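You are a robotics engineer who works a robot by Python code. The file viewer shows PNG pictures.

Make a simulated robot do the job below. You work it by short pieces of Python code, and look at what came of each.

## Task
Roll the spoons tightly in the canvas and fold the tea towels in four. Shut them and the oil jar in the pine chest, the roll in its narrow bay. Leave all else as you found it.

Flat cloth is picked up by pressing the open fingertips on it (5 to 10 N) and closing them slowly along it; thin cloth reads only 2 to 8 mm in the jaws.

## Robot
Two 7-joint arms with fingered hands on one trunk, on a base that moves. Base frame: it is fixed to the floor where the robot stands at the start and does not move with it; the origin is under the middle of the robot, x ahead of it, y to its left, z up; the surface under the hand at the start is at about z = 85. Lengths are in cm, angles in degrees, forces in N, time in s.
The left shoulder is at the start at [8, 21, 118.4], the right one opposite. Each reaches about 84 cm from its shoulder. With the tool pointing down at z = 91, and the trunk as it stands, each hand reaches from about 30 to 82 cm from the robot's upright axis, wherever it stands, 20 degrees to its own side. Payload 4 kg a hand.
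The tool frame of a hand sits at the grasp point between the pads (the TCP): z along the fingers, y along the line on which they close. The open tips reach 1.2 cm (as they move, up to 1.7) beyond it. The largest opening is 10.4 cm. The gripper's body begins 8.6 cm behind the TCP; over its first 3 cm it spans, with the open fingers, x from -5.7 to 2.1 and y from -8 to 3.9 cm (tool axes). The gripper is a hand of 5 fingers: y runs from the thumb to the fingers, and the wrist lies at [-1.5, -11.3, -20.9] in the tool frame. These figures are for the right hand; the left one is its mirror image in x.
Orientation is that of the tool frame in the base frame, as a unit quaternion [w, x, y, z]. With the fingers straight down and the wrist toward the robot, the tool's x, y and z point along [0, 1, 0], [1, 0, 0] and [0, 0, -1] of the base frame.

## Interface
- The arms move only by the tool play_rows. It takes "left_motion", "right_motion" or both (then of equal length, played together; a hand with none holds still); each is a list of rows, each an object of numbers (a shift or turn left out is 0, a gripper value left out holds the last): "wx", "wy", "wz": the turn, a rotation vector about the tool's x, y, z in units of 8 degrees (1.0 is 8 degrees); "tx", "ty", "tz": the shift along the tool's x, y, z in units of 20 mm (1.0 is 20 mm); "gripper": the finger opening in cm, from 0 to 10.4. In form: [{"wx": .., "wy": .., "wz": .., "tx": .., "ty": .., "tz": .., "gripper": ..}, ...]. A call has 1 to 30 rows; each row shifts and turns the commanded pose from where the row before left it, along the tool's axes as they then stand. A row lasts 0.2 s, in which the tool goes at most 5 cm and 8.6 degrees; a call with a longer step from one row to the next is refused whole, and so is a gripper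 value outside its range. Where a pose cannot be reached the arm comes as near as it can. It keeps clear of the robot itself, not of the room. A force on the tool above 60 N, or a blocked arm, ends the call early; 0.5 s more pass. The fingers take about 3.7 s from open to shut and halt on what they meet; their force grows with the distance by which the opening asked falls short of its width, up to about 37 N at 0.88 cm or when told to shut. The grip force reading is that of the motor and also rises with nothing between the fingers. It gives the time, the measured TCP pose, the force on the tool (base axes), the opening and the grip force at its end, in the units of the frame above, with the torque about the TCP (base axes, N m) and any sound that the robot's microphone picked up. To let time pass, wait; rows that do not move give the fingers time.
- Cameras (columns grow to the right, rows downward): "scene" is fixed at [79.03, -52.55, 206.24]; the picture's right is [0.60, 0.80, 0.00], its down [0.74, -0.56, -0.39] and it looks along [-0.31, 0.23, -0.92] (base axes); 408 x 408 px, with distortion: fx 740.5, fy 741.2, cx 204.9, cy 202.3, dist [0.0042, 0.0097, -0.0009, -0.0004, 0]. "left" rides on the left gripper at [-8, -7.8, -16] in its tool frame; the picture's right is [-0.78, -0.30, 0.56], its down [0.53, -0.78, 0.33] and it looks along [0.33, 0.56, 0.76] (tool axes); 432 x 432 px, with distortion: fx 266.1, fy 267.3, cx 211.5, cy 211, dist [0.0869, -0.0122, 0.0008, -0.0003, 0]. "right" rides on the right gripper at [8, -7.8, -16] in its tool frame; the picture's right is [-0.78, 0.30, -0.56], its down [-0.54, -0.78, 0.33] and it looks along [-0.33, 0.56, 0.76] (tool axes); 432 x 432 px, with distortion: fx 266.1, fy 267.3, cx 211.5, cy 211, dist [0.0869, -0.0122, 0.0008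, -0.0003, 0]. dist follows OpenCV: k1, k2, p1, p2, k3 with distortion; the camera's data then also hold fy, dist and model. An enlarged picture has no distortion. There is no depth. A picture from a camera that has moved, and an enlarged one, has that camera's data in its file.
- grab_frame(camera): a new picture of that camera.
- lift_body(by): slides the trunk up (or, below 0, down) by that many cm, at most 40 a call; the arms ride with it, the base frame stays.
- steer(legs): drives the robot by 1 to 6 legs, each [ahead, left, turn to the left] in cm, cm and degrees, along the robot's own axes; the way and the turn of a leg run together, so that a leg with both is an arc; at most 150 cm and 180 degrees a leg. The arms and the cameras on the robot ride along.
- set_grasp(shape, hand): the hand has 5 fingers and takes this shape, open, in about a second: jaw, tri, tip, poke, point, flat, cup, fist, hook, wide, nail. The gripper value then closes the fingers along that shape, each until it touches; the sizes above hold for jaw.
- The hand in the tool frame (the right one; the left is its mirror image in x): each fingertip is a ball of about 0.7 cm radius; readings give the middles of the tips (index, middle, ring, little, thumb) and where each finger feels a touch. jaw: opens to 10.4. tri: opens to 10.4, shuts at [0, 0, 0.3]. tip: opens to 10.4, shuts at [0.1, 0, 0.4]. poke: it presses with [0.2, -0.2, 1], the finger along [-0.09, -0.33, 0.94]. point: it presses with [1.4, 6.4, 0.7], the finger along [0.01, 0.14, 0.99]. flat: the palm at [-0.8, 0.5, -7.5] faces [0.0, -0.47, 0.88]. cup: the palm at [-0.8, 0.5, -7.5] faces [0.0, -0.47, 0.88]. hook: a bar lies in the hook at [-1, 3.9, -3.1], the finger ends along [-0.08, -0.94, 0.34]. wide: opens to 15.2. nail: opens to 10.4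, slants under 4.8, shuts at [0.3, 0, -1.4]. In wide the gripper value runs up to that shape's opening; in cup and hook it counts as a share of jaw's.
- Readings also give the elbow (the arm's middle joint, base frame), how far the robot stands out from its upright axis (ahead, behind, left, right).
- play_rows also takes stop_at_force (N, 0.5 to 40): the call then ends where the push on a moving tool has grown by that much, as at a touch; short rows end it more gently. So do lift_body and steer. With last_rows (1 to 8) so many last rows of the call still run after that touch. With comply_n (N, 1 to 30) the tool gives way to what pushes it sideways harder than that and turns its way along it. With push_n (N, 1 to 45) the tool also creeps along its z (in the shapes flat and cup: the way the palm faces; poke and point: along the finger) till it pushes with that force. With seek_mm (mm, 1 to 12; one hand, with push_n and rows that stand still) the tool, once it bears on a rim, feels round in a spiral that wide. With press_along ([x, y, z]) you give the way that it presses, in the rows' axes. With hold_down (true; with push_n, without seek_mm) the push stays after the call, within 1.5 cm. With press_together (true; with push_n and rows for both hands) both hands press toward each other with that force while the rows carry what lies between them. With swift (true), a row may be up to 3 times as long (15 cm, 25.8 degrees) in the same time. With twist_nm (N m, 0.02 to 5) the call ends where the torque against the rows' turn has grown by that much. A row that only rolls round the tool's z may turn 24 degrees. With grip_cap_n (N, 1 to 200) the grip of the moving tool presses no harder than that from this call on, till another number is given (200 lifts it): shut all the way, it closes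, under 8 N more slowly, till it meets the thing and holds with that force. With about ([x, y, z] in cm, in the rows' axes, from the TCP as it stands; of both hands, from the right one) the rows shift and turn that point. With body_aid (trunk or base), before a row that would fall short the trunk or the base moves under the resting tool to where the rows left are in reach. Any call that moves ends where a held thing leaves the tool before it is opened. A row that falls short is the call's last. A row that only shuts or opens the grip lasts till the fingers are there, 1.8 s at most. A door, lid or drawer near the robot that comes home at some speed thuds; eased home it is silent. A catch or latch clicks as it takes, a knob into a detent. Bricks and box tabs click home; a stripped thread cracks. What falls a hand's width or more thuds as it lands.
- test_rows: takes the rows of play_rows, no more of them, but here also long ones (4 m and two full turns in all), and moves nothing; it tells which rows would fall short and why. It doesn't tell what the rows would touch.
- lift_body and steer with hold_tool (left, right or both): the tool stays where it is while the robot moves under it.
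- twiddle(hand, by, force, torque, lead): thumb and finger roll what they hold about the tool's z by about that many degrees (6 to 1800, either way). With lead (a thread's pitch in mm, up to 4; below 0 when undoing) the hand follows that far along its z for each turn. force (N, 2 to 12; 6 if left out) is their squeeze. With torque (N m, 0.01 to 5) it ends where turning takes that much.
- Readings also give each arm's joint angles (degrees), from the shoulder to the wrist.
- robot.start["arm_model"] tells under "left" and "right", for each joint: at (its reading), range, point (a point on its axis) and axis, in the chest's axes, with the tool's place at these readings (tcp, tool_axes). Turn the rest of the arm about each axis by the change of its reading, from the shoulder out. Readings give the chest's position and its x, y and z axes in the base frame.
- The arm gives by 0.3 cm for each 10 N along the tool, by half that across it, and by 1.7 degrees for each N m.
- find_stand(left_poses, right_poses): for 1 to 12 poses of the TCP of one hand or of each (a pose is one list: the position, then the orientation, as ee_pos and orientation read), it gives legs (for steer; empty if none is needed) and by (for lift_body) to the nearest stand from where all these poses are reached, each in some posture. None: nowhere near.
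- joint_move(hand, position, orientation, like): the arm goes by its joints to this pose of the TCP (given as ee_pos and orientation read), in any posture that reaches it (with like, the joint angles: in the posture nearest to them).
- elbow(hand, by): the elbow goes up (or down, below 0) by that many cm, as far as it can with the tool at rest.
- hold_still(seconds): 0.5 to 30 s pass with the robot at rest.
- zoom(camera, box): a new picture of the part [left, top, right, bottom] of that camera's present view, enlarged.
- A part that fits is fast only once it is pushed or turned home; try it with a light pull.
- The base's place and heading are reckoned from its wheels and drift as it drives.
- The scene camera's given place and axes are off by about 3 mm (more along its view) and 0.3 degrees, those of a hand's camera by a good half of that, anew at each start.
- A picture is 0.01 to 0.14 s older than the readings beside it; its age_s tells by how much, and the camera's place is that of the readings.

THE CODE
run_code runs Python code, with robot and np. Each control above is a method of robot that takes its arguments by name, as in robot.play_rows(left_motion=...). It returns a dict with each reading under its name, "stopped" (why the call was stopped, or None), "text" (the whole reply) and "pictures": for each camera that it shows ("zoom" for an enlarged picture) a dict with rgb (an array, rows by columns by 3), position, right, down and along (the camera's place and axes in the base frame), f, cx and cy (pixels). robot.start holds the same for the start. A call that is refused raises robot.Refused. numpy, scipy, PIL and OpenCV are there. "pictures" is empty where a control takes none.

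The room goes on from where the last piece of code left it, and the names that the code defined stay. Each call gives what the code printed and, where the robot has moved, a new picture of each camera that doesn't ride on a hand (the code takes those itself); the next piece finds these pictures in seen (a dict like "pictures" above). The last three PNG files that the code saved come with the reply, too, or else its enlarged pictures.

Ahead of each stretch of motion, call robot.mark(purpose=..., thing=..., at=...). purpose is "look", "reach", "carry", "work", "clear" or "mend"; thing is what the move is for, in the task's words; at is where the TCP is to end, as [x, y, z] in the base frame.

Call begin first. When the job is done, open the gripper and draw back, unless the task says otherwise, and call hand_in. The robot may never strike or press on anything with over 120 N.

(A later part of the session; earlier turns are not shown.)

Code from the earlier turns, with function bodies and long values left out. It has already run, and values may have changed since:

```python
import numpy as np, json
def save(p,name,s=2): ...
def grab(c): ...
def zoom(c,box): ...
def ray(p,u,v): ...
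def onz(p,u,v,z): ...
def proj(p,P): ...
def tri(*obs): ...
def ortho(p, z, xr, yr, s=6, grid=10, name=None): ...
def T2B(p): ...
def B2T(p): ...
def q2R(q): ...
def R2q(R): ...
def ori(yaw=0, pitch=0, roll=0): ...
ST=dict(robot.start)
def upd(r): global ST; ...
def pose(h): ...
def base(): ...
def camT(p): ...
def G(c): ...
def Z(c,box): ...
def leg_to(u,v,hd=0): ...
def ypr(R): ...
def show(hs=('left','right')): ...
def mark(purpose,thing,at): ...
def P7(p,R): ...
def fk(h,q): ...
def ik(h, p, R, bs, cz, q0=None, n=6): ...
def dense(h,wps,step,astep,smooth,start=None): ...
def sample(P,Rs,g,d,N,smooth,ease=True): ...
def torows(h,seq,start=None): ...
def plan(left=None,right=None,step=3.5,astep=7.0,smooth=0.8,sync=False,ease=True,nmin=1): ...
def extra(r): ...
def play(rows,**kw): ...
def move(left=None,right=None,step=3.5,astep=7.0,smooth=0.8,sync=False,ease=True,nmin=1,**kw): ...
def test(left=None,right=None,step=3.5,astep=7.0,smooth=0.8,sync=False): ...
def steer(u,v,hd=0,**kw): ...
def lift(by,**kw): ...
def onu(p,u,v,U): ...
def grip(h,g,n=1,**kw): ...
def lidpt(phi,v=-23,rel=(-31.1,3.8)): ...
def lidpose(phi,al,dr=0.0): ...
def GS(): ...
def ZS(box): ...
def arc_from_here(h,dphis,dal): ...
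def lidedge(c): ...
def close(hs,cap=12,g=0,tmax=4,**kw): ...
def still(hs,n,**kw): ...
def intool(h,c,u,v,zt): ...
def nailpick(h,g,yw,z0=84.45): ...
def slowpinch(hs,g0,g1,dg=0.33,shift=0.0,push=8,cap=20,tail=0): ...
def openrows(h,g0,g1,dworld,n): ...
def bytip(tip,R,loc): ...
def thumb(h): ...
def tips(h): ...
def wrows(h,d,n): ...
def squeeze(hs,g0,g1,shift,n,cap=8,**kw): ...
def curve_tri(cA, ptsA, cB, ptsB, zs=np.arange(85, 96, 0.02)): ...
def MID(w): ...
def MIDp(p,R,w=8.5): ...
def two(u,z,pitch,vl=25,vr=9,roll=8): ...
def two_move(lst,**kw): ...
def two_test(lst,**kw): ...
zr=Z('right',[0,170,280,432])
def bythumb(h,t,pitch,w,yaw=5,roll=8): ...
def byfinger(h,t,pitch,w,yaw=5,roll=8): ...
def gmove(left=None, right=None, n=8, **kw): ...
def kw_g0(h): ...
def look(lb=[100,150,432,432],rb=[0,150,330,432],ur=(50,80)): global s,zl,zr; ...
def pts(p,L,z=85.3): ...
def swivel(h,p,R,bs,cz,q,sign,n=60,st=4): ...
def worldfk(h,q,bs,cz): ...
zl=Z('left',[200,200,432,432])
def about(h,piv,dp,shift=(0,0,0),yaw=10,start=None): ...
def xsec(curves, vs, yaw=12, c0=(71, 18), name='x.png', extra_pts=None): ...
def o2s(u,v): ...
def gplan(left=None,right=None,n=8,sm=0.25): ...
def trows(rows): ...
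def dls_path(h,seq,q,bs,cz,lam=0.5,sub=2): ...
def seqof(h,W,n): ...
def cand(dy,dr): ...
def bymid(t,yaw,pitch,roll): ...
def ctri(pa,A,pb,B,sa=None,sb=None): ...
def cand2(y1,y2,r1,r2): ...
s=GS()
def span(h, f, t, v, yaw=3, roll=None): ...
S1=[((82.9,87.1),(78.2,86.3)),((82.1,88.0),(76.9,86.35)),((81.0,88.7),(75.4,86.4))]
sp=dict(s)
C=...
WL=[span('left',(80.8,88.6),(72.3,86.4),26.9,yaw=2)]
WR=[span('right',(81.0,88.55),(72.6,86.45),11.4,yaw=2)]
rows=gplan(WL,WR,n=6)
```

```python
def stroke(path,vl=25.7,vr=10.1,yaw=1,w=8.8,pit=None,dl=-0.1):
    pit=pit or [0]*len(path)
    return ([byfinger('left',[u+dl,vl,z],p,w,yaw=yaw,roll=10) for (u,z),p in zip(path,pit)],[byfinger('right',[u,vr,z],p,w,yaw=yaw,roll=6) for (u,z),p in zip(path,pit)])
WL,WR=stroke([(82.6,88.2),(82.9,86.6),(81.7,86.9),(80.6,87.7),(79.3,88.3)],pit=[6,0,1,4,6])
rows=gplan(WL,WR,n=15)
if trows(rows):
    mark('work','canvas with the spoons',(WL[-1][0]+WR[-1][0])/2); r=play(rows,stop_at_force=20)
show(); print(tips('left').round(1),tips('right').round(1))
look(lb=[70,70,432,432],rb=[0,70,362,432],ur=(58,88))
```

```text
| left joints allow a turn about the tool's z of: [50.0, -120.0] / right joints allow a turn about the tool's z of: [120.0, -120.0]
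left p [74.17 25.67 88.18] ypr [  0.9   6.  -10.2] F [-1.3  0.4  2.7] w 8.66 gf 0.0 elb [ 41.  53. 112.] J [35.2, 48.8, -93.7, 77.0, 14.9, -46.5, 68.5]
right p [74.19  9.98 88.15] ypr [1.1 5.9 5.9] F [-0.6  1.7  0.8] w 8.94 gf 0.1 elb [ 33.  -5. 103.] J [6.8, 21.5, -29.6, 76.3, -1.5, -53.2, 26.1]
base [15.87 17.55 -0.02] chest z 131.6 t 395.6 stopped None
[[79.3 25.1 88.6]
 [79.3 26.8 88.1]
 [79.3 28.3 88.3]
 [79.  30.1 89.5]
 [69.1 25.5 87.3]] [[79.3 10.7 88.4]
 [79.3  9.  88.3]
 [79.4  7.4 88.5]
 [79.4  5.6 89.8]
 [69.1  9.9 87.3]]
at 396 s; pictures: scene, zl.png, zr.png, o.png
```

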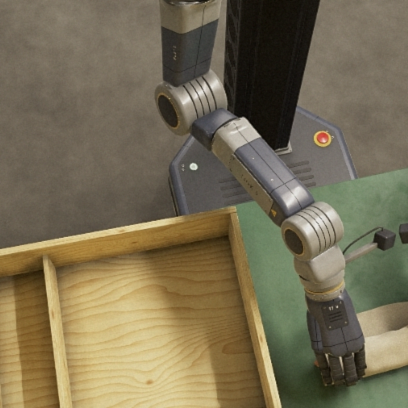

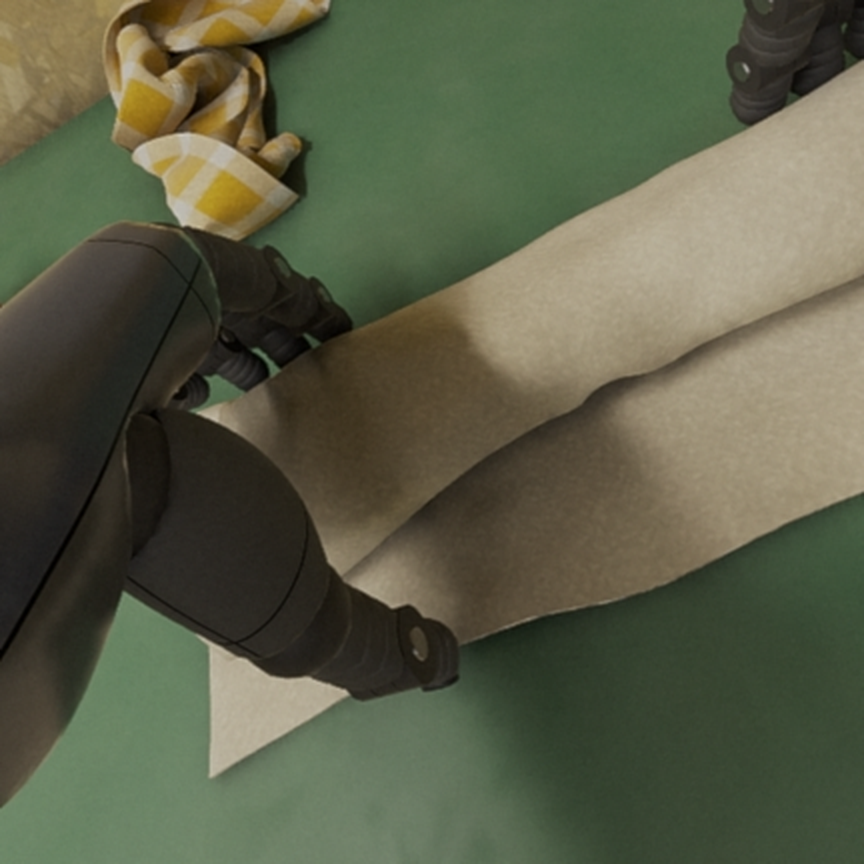

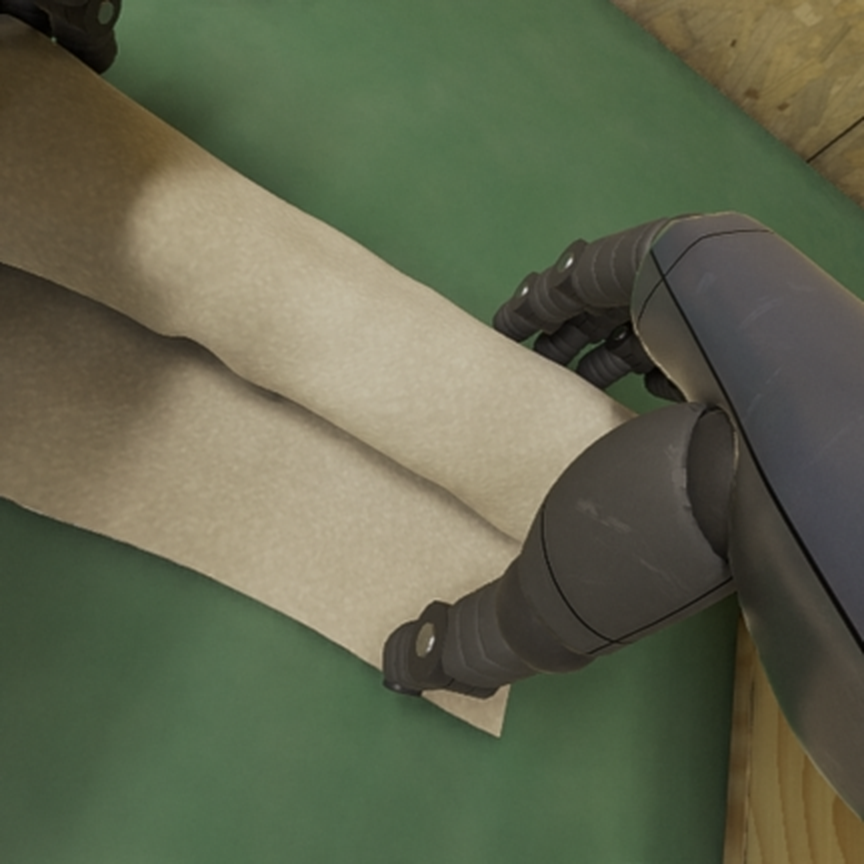

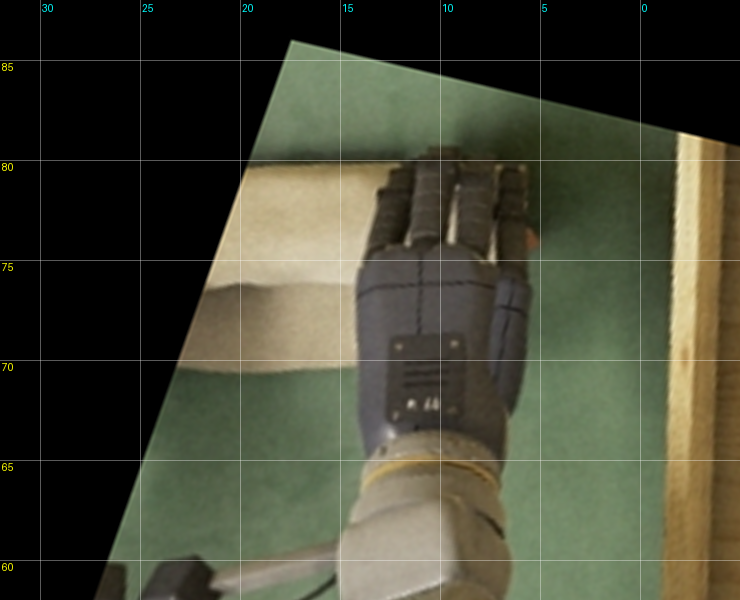

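```python
WL,WR=stroke([(78.0,88.3),(76.6,88.35),(75.2,88.35)],pit=[7,8,8])
rows=gplan(WL,WR,n=8)
if trows(rows):
    mark('work','canvas with the spoons',(WL[-1][0]+WR[-1][0])/2); r=play(rows,stop_at_force=18)
show(); print(tips('left').round(1),tips('right').round(1))
look(lb=[70,70,432,432],rb=[0,70,362,432],ur=(58,88))
```

```text
| left joints allow a turn about the tool's z of: [350.0, -150.0] / right joints allow a turn about the tool's z of: [160.0, -180.0]
left p [69.88 25.67 88.03] ypr [  1.1   8.  -10.3] F [ 0.9 -1.   2.5] w 8.67 gf 0.2 elb [ 37.  54. 110.] J [44.0, 42.5, -98.7, 86.4, 5.2, -49.4, 70.5]
right p [70.08  9.94 88.01] ypr [0.7 8.1 6. ] F [ 0.9 -0.7  2.7] w 8.94 gf 0.1 elb [ 28.  -5. 102.] J [8.4, 11.8, -29.6, 85.6, -6.6, -51.8, 25.9]
base [15.87 17.55 -0.02] chest z 131.6 t 397.8 stopped None
[[75.  25.1 88.6]
 [75.  26.8 88.1]
 [74.9 28.5 88.2]
 [74.6 30.1 89.5]
 [64.8 25.5 87. ]] [[75.2 10.6 88.4]
 [75.3  8.9 88.2]
 [75.3  7.4 88.5]
 [75.2  5.6 89.9]
 [65.   9.9 87. ]]
at 398 s; pictures: scene, zl.png, zr.png, o.png
```

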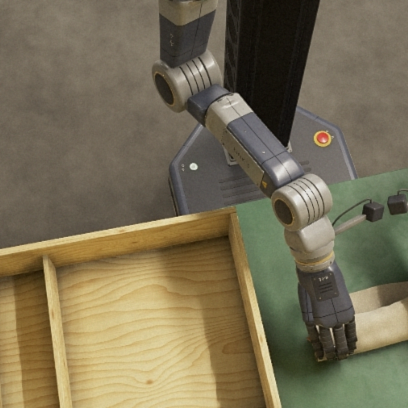

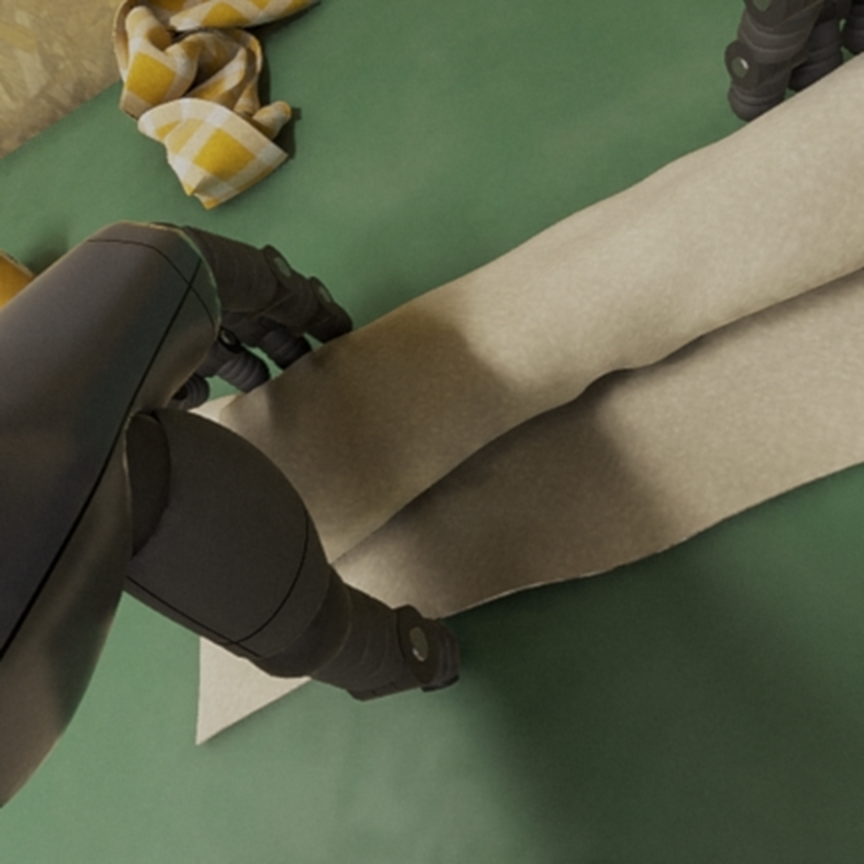

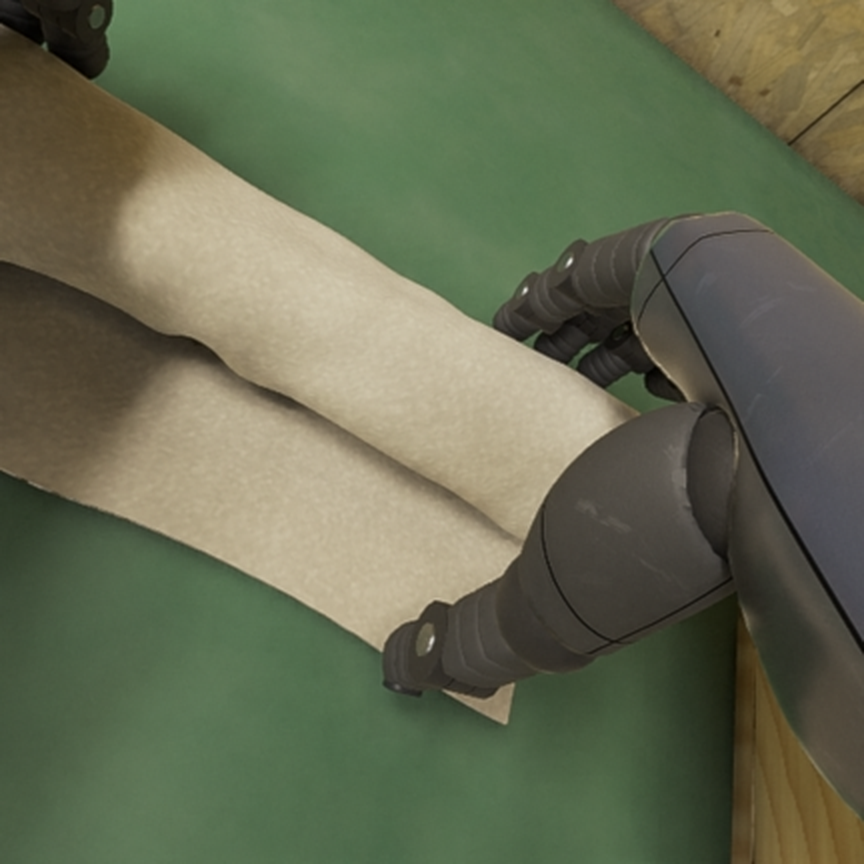

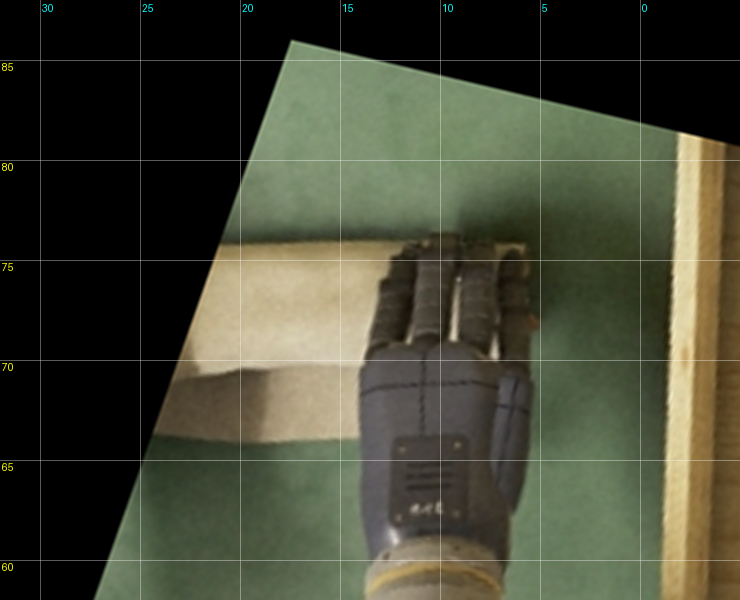

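```python
def dostroke(far,farl=None,vl=25.7,vr=10.1):
    dl=0 if farl is None else farl-far
    WL,WR=stroke([(far+1.2,88.3),(far+1.4,86.2),(far+0.3,86.25),(far-0.7,87.1),(far-1.6,88.0),(far-2.3,88.9)],pit=[5,-2,-2,1,4,6],dl=dl,vl=vl,vr=vr)
    rows=gplan(WL,WR,n=15)
    if trows(rows):
        mark('work','canvas with the spoons',(WL[-1][0]+WR[-1][0])/2); return play(rows,stop_at_force=20)
r=dostroke(75.9,75.6)
show(); print(tips('left').round(1),tips('right').round(1))
look(lb=[70,70,432,432],rb=[0,70,362,432],ur=(55,85))
```

```text
| left joints allow a turn about the tool's z of: [350.0, -150.0] / right joints allow a turn about the tool's z of: [160.0, -190.0]
left p [68.25 25.66 88.81] ypr [  1.    5.7 -10. ] F [-0.8 -0.   0.1] w 8.67 gf 0.1 elb [ 38.  55. 110.] J [45.3, 44.1, -100.5, 90.3, 8.1, -53.2, 70.5]
right p [68.45  9.98 88.79] ypr [1.2 6.2 6.1] F [-0.  -0.7  0.1] w 8.94 gf 0.0 elb [ 28.  -5. 102.] J [8.4, 10.4, -29.2, 89.6, -5.6, -56.2, 24.2]
base [15.87 17.55 -0.02] chest z 131.51 t 401.6 stopped None
[[73.4 25.1 89.2]
 [73.4 26.8 88.7]
 [73.3 28.4 88.8]
 [73.  30.1 90.1]
 [63.2 25.5 88. ]] [[73.6 10.7 89. ]
 [73.7  9.  88.9]
 [73.8  7.4 89.1]
 [73.6  5.6 90.5]
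 [63.4  9.9 87.9]]
at 402 s; pictures: scene, zl.png, zr.png, o.png
```

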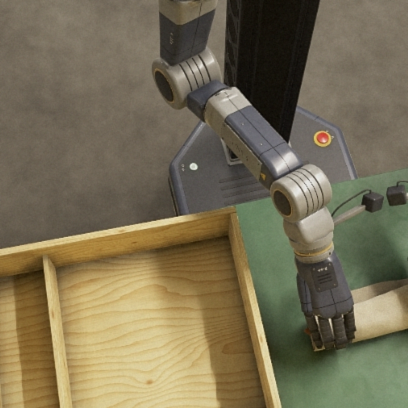

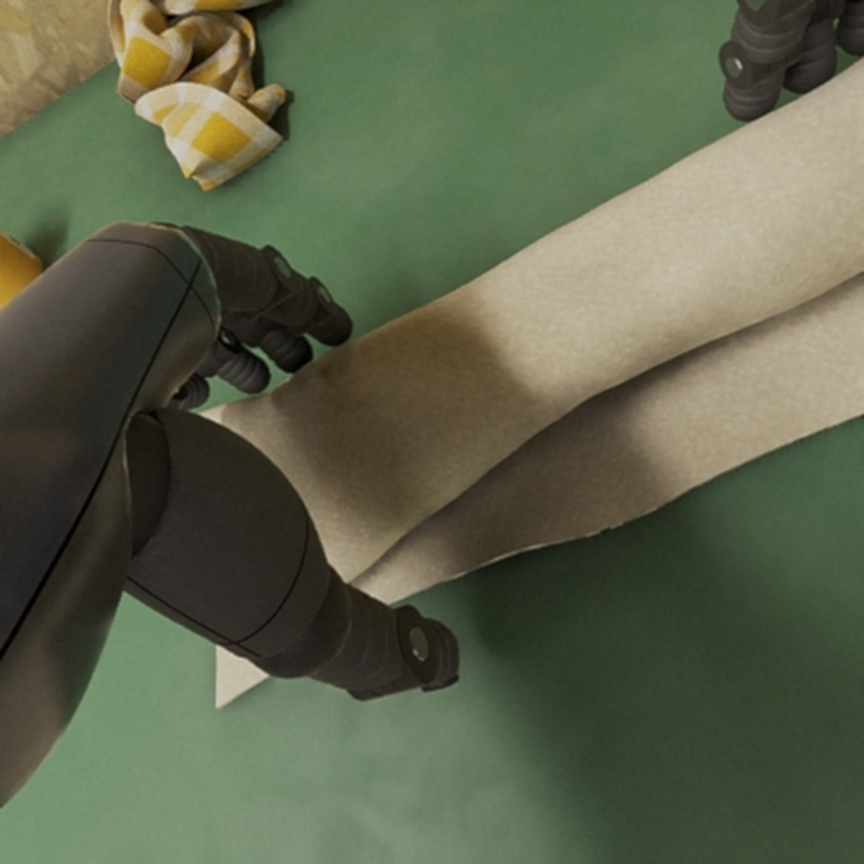

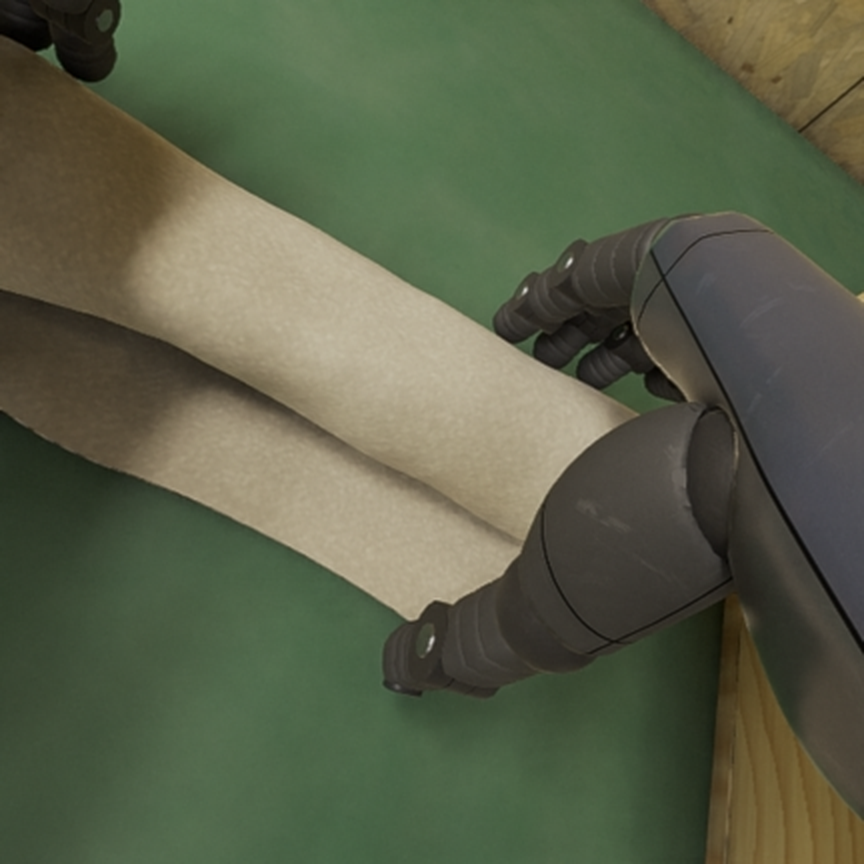

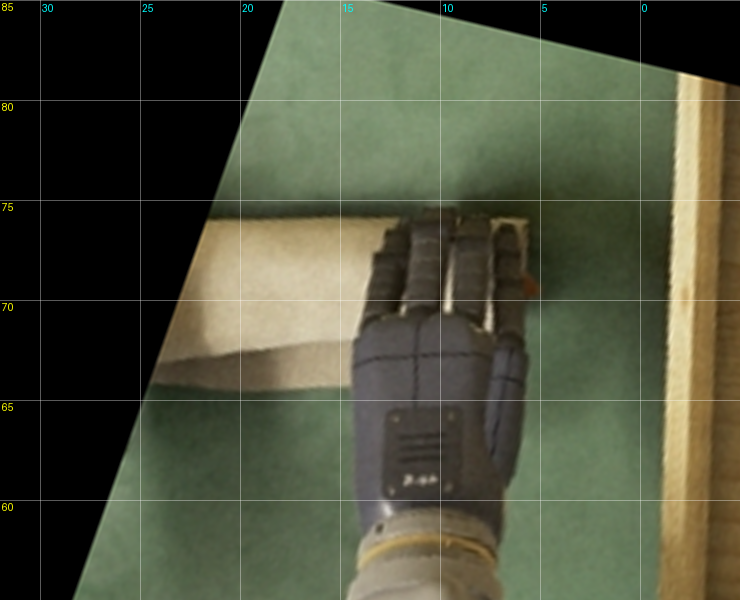

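```python
l=G('left'); ortho(l,86.5,(58,82),(14,38),32,2,'o.png'); save(l,'l.png')
r=G('right'); save(r,'r.png')
pts(zl,[(218,708),(265,680),(400,600),(500,560),(620,527),(700,485),(860,412)],85.3)
pts(zl,[(350,582),(420,522),(500,460),(580,403),(700,350),(860,272)],86.0)
pts(zl,[(215,410),(290,378),(350,338),(470,280),(600,205),(740,125)],87.8)
```

```text
(218, 708) [64.6 33.4 85.3]
(265, 680) [64.8 31.6 85.3]
(400, 600) [65.5 26.6 85.3]
(500, 560) [65.4 23.3 85.3]
(620, 527) [64.9 19.8 85.3]
(700, 485) [65.2 17.4 85.3]
(860, 412) [65.3 13.  85.3]
(350, 582) [66.3 27.7 86. ]
(420, 522) [67.2 25.  86. ]
(500, 460) [67.9 22.  86. ]
(580, 403) [68.5 19.1 86. ]
(700, 350) [68.5 15.4 86. ]
(860, 272) [68.6 10.8 86. ]
(215, 410) [73.5 30.5 87.8]
(290, 378) [73.2 27.4 87.8]
(350, 338) [73.6 24.8 87.8]
(470, 280) [73.4 20.3 87.8]
(600, 205) [73.6 15.6 87.8]
(740, 125) [73.8 10.9 87.8]
at 402 s; pictures: o.png, l.png, r.png
```

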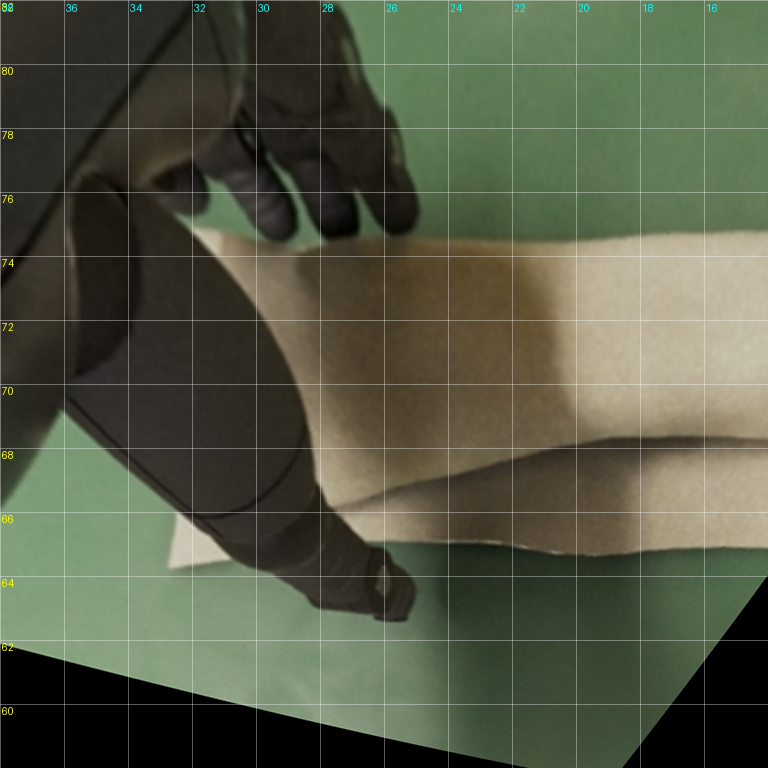

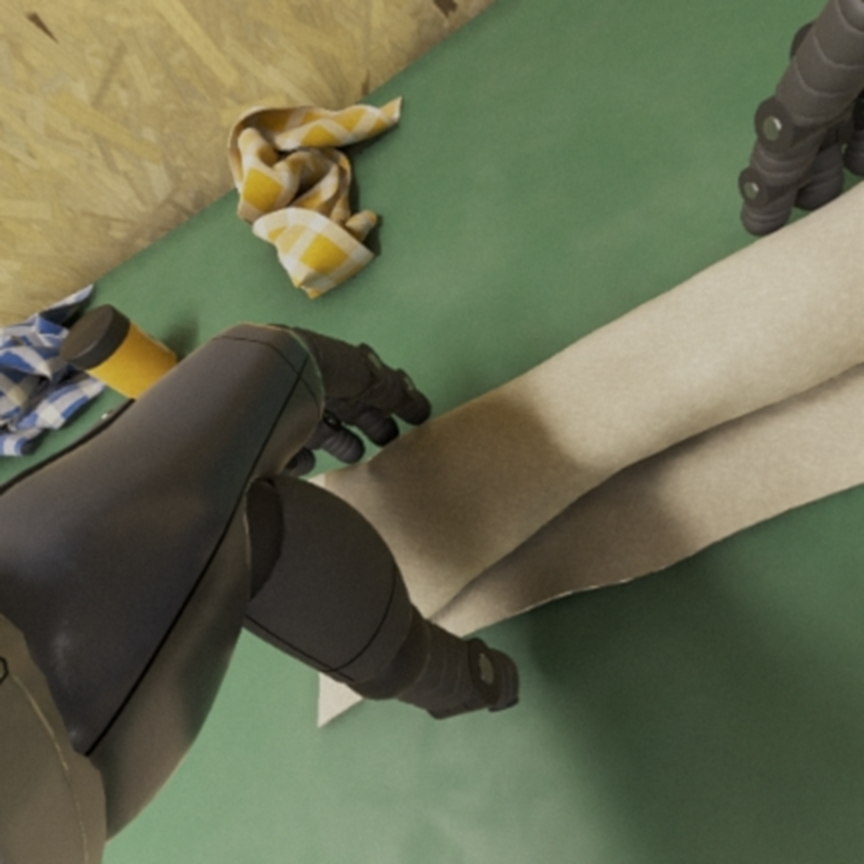

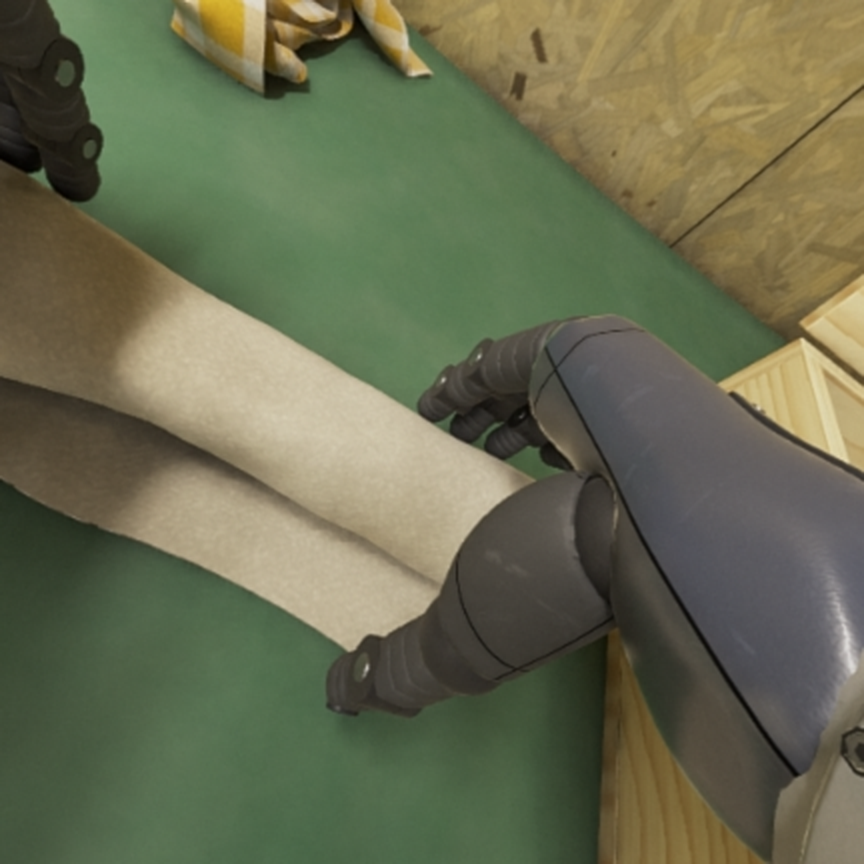

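```python
WL=[bythumb('left',[63.6,26.6,87.2],18,7.4,yaw=1,roll=10),bythumb('left',[64.7,27.4,86.45],28,6.4,yaw=0,roll=10)]
WR=[bythumb('right',[65.6,11.5,87.6],5,8.9,yaw=1,roll=8),bythumb('right',[66.7,13.0,86.25],4,8.9,yaw=1,roll=9)]
rows=gplan(WL,WR,n=8)
if trows(rows):
    mark('reach','canvas with the spoons',WR[-1][0]); r=play(rows)
    mark('work','canvas with the spoons',WR[-1][0]); r=still('right',7,push_n=8,hold_down=True); show(); print(tips('right').round(1))
    a=bythumb('left',[69.4,27.4,86.4],28,6.4,yaw=0,roll=10)
    mark('work','canvas with the spoons',a[0]); r=move(left=[a[:2]],step=0.6,stop_at_force=8)
show(); print(tips('left').round(1),tips('right').round(1))
look(lb=[70,70,432,432],rb=[0,0,362,362],ur=(55,85))
```

```text
| left joints allow a turn about the tool's z of: [320.0, -30.0] / right joints allow a turn about the tool's z of: [120.0, -120.0]
  | right joints allow a turn about the tool's z of: [110.0, -120.0]
left p [67.98 27.49 88.58] ypr [-0.  28.1 -9.9] F [-1.2 -0.1  0.6] w 6.49 gf 0.1 elb [ 28.  54. 106.] J [68.5, 30.9, -117.3, 90.8, -38.6, -36.8, 88.4]
right p [71.95 13.17 86.43] ypr [1.  3.6 8.9] F [-0.6 -1.4  8. ] w 8.96 gf 0.1 elb [ 32.  -5. 103.] J [5.2, 20.0, -32.1, 75.6, -1.2, -52.6, 31.3]
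base [15.87 17.55 -0.02] chest z 131.56 t 405.3 stopped None
[[77.2 13.9 86.4]
 [77.1 12.3 86.2]
 [77.3 10.6 86.4]
 [77.2  8.8 87.6]
 [66.6 13.  85.7]]
  | left joints allow a turn about the tool's z of: [320.0, -210.0]
left p [72.69 27.52 88.54] ypr [-0.1 27.9 -9.9] F [-2.3 -0.2  1.8] w 6.51 gf 0.1 elb [ 32.  53. 106.] J [55.2, 32.1, -103.1, 82.8, -33.3, -33.5, 86.0]
right p [71.92 13.21 86.43] ypr [1.  3.4 8.9] F [-0.1 -0.6  7.7] w 8.92 gf 0.0 elb [ 32.  -5. 103.] J [5.2, 20.1, -32.1, 75.6, -1.2, -52.7, 31.3]
base [15.87 17.55 -0.02] chest z 131.55 t 407.9 stopped None
[[76.3 27.  90.1]
 [76.4 28.5 89.9]
 [76.3 30.2 90. ]
 [76.1 32.  90.9]
 [69.3 27.5 86.5]] [[77.1 14.  86.4]
 [77.  12.3 86.2]
 [77.2 10.7 86.4]
 [77.2  8.8 87.6]
 [66.6 13.2 85.9]]
at 408 s; pictures: scene, zl.png, zr.png, o.png
```

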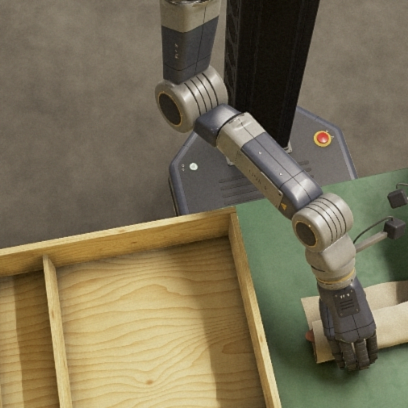

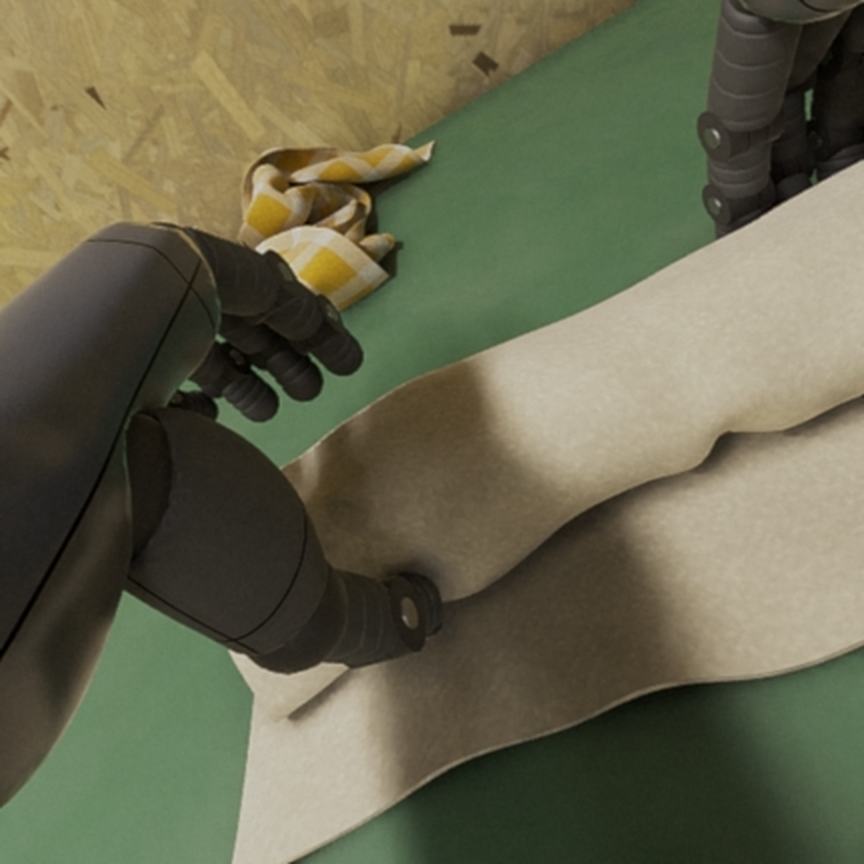

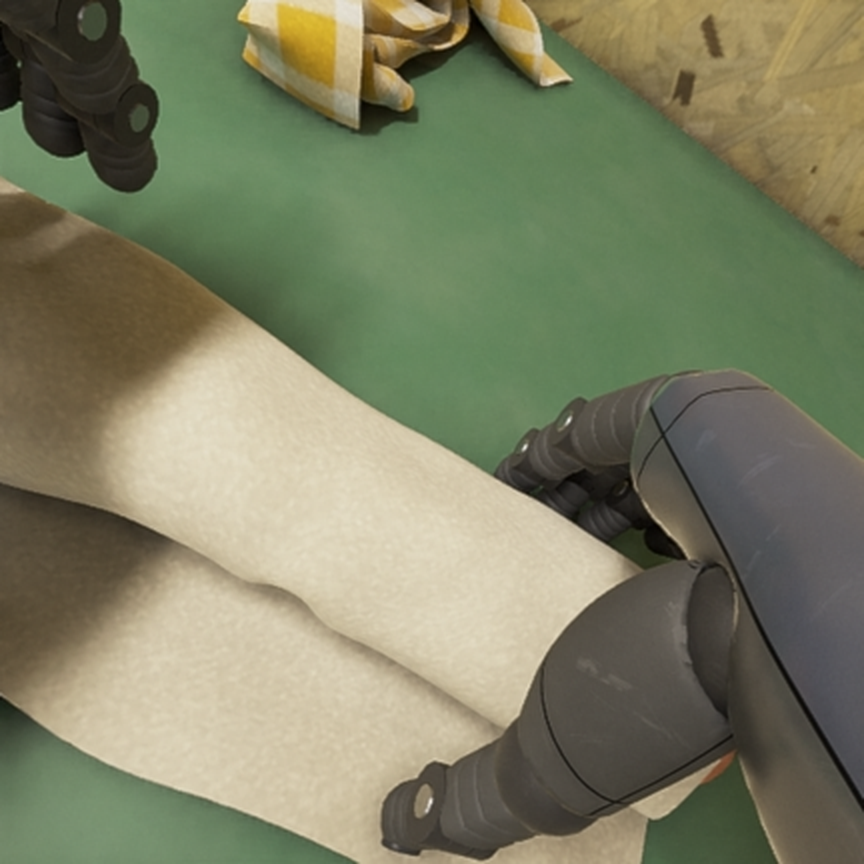

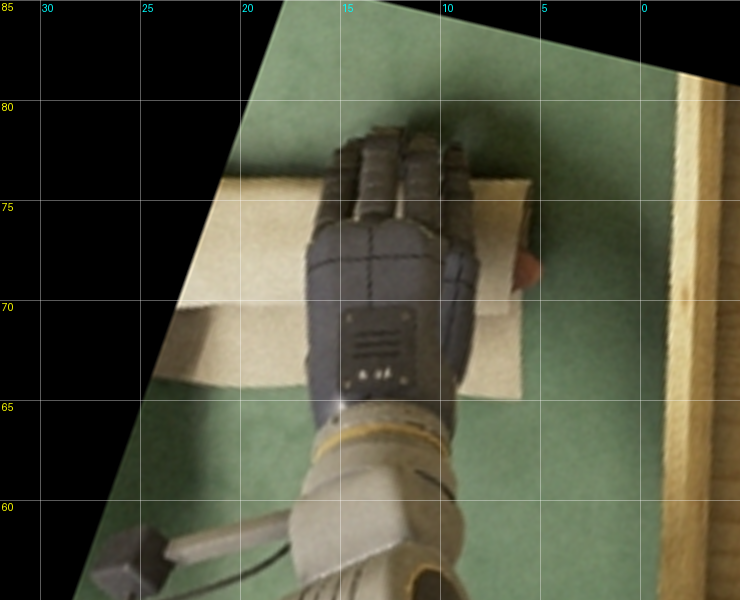

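```python
pts(zl,[(232,860),(290,860),(470,757),(650,690),(860,647)],85.3)
pts(zl,[(230,650),(255,695),(290,720),(350,668),(450,600),(560,528),(720,440),(860,395)],85.8)
pts(zl,[(283,468),(340,425),(410,380),(520,335),(620,295),(720,235)],87.6)
z1=Z('left',[130,300,260,420]); save(z1,'zl.png',2)
```

```text
(232, 860) [65.6 33.4 85.3]
(290, 860) [65.2 31.8 85.3]
(470, 757) [65.9 27.1 85.3]
(650, 690) [65.8 22.9 85.3]
(860, 647) [65.2 19.1 85.3]
(230, 650) [71.  33.6 85.8]
(255, 695) [69.2 32.6 85.8]
(290, 720) [68.  31.5 85.8]
(350, 668) [68.7 29.6 85.8]
(450, 600) [69.4 26.5 85.8]
(560, 528) [70.1 23.1 85.8]
(720, 440) [70.6 18.6 85.8]
(860, 395) [70.1 15.4 85.8]
(283, 468) [75.7 30.6 87.6]
(340, 425) [76.4 28.3 87.6]
(410, 380) [76.9 25.4 87.6]
(520, 335) [76.2 21.5 87.6]
(620, 295) [75.7 18.3 87.6]
(720, 235) [76.1 14.9 87.6]
at 408 s; pictures: zl.png
```

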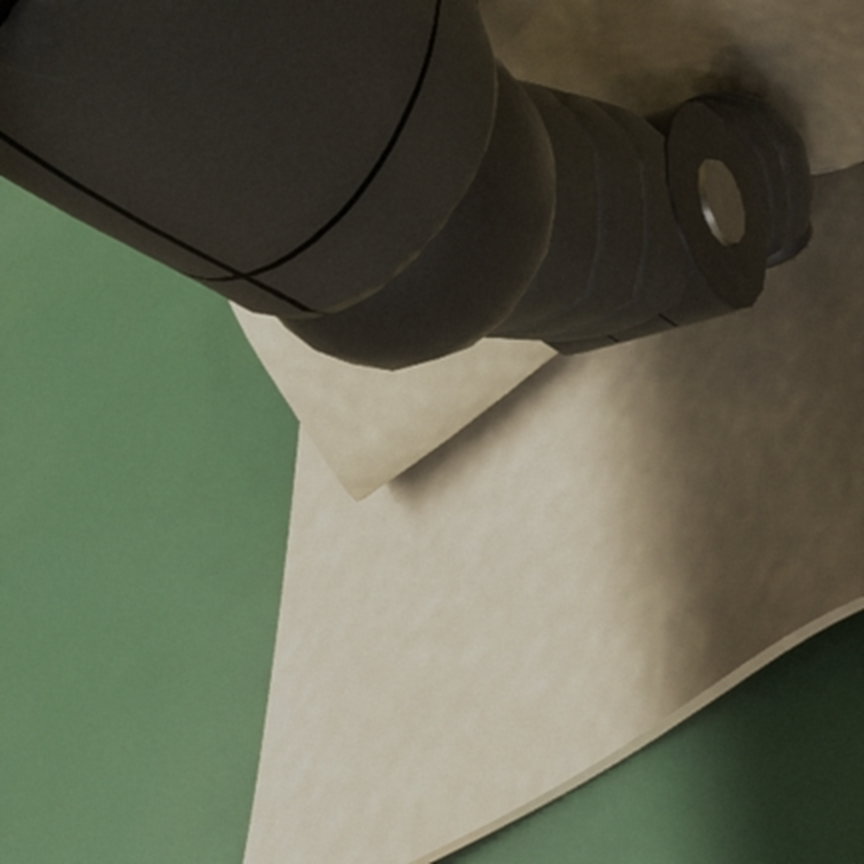

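```python
p,R=pose('right')
WR=[(p+[-0.3,-0.5,2.0],R),(p+[-3,-2.5,5.2],ori(2,12,6)),(np.array([60,10,91.5]),ori(3,24,2))]
th=thumb('left')
bs=base(); cz=ST['chest position'][2]
print(dls_path('right',seqof('right',WR,12),ST['right_joint angles'],bs,cz)[[3,7,11]].round(0))
rows=plan(None,WR,step=3,astep=5)
if trows(rows):
    mark('reach','canvas with the spoons',WR[-1][0]); r=play(rows)
    r=upd(robot.set_grasp(shape='flat',hand='right')); extra(r); show(['right'])
    midr=np.array(ST['right_fingertips'][1]); print(ST['right_fingertips'])
    def bymidr(t,yaw,pitch,roll):
        R=ori(yaw,pitch,roll); return (np.array(t,float)-R@midr,R)
    WR=[bymidr([66.5,12.5,91.0],2,21,0),bymidr([67.0,18.0,87.8],2,18,-2),bymidr([67.9,19.8,86.2],2,18,-2)]
    print(dls_path('right',seqof('right',WR,12),ST['right_joint angles'],bs,cz)[[3,7,11]].round(0))
    rows=plan(None,WR,step=2,astep=5)
    if trows(rows):
        mark('reach','canvas with the spoons',WR[-1][0]); r=play(rows)
        mark('work','canvas with the spoons',WR[-1][0]); r=still('right',10,push_n=9,hold_down=True)
show(); print(tips('left').round(1),tips('right').round(1))
look(lb=[70,70,432,432],rb=[70,0,432,362],ur=(55,85))
```

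```text
[[  6.  21. -32.  78.   0. -56.  30.]
 [ 10.  10. -32.  93.  -8. -53.  26.]
 [ 12. -18. -31. 106. -31. -32.  27.]]
  | right joints allow a turn about the tool's z of: [140.0, -160.0]
right p [59.92 10.   90.99] ypr [ 2.9 24.3  1.8] F [1.3 0.5 0.7] w 9.6 gf 0.0 elb [ 12.  -2. 104.] J [11.6, -19.7, -30.6, 106.2, -33.1, -30.4, 28.5]
base [15.87 17.55 -0.02] chest z 131.55 t 410.7 stopped None
[[1.07, 9.43, -2.23], [-1.03, 10.18, -1.56], [-3.25, 9.17, -1.79], [-5.31, 7.18, -3.15], [4.74, 5.24, -4.37]]
[[ 19. -20. -43.  96. -52. -31.  46.]
 [ 25.  -8. -67.  85. -57. -47.  64.]
 [ 20.   6. -78.  78. -49. -57.  77.]]
  | right joints allow a turn about the tool's z of: [60.0, -20.0]
  | right joints allow a turn about the tool's z of: [60.0, 0.0]
left p [72.74 27.49 88.48] ypr [-0.1 27.9 -9.9] F [-1.7 -0.4  0.8] w 6.51 gf 0.0 elb [ 32.  53. 106.] J [54.8, 32.0, -102.8, 82.5, -33.4, -33.5, 86.1]
right p [58.57 20.55 79.96] ypr [ 2.  19.5 -1.7] F [-0.9 -0.6  7.3] w 9.6 gf 0.1 elb [ 25.  -6. 102.] J [25.9, 5.0, -85.2, 74.8, -54.1, -55.0, 82.9]
base [15.87 17.55 -0.02] chest z 131.57 t 415.6 stopped None
[[76.4 26.9 90. ]
 [76.5 28.5 89.8]
 [76.4 30.2 89.9]
 [76.1 32.  90.8]
 [69.3 27.4 86.4]] [[66.7 22.1 85.8]
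 [68.  19.8 85.6]
 [67.1 17.7 85.6]
 [64.7 15.4 86. ]
 [62.2 24.8 86.2]]
at 416 s; pictures: scene, zl.png, zr.png, o.png
```

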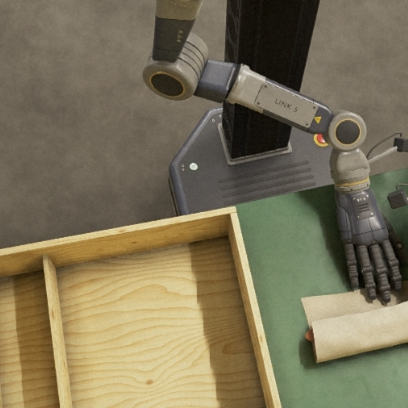

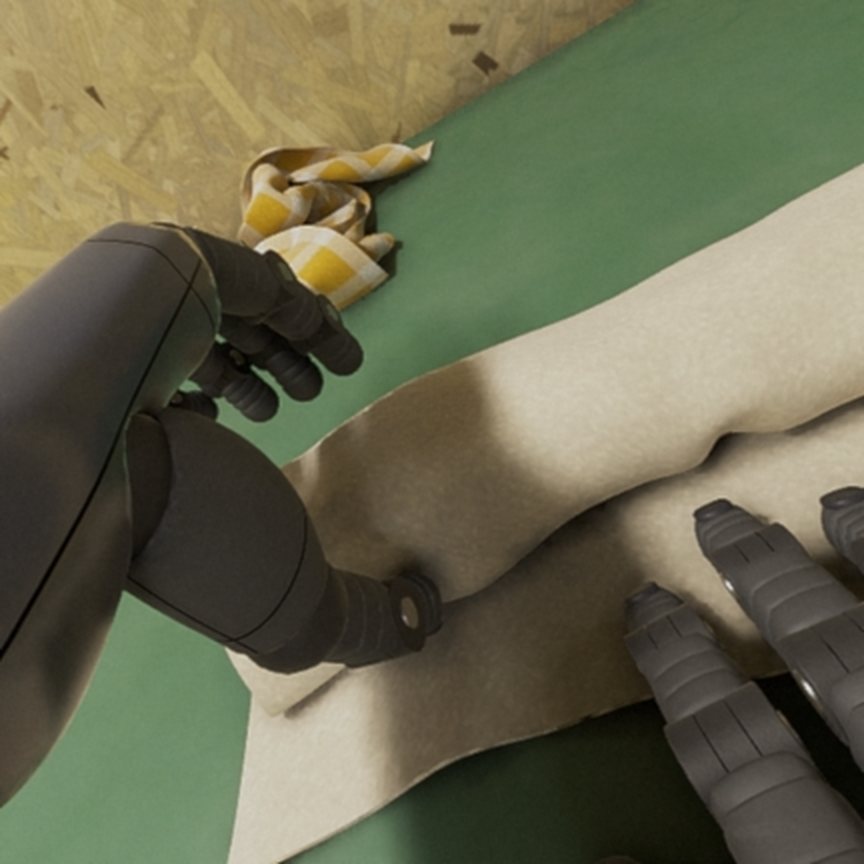

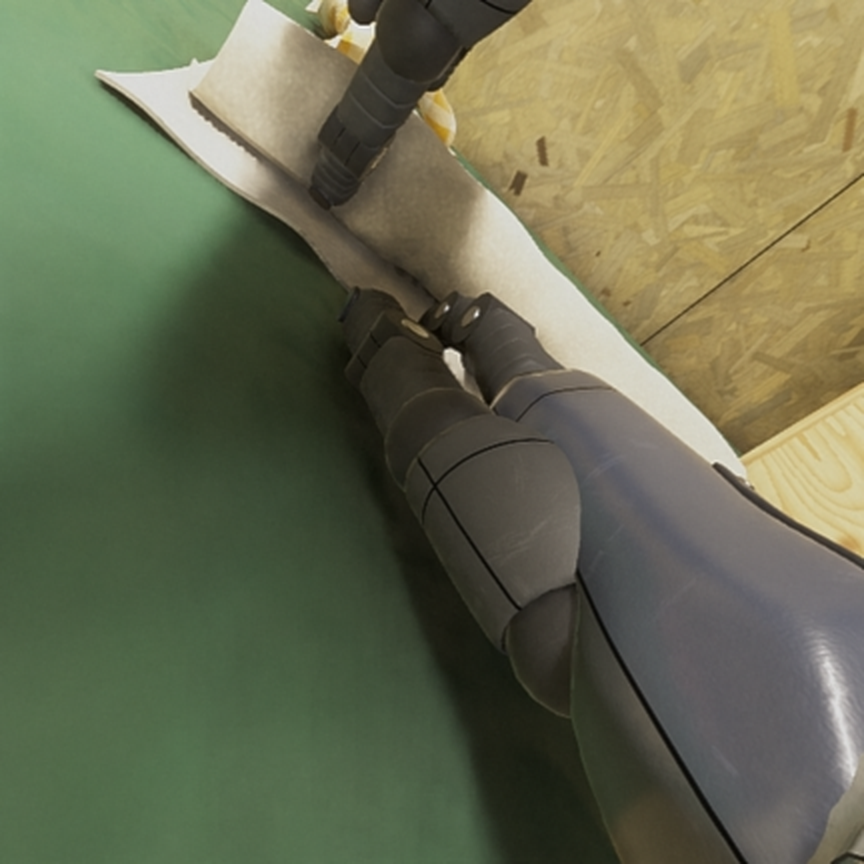

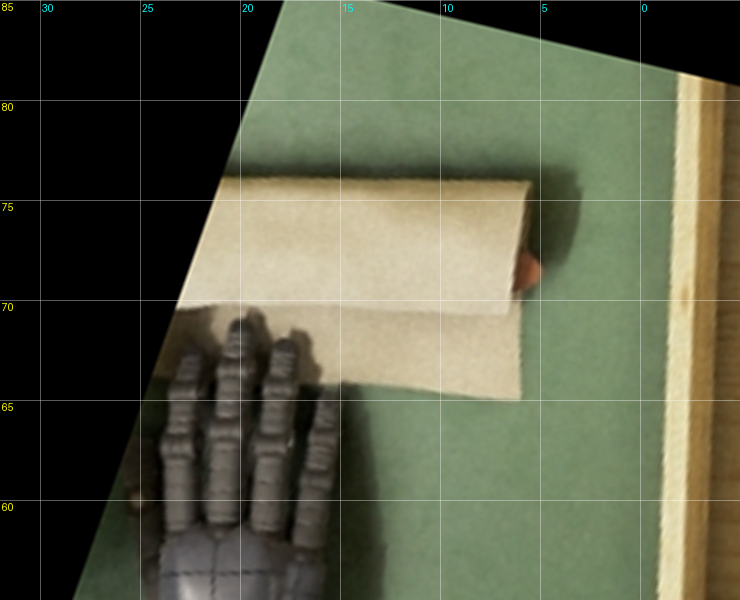

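```python
th=thumb('left')
W=[bythumb('left',[69.3,27.0,86.4],14,7.4,yaw=0,roll=9),bythumb('left',[69.4,26.6,86.35],0,7.4,yaw=0,roll=8)]
rows=gplan(W,None,n=7)
if trows(rows):
    mark('reach','canvas with the spoons',W[-1][0]); r=play(rows); print(tips('left').round(1))
    W=[byfinger('left',[77.8,26.6,86.3],0,5.2,yaw=0,roll=8),byfinger('left',[77.5,26.6,86.3],2,3.2,yaw=0,roll=8)]
    mark('work','canvas with the spoons',W[-1][0])
    r=play(gplan(W,None,n=11),grip_cap_n=9)
    if not r['stopped']: r=still('left',2)
show(); print(tips('left').round(1),tips('right').round(1))
look(lb=[70,70,432,432],rb=[0,0,250,250],ur=(55,85))
```

```text
| left joints allow a turn about the tool's z of: [30.0, -100.0]
[[78.2 26.  86.4]
 [78.2 27.6 86.1]
 [78.3 29.3 86.4]
 [78.2 31.  87.4]
 [69.3 26.6 86.5]]
  | left_touch: [[-0.69, 1.91, 0.1], -, -, -, -] / left joints allow a turn about the tool's z of: [20.0, -100.0]
  | left joints allow a turn about the tool's z of: [20.0, -100.0]
left p [75.16 26.68 86.57] ypr [-0.1  2.1 -8.1] F [-1.6  0.2  1.3] w 2.83 gf 2.1 elb [ 44.  53. 114.] J [31.4, 53.6, -95.6, 70.0, 24.4, -44.3, 65.3]
right p [58.65 20.57 80.13] ypr [ 2.  20.3 -1.7] F [0.6 0.4 9.5] w 9.6 gf 0.0 elb [ 25.  -6. 102.] J [26.3, 4.6, -85.4, 74.7, -55.6, -54.7, 83.6]
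base [15.87 17.55 -0.02] chest z 131.6 t 421.4 stopped None
[[76.9 26.1 86.5]
 [77.1 27.7 86.1]
 [76.7 29.3 86.2]
 [79.4 31.1 87.3]
 [72.8 26.6 86.2]] [[66.8 22.1 85.8]
 [68.  19.9 85.8]
 [67.  17.8 85.9]
 [64.7 15.4 86.3]
 [62.2 24.9 86.4]]
at 421 s; pictures: scene, zl.png, zr.png, o.png
```

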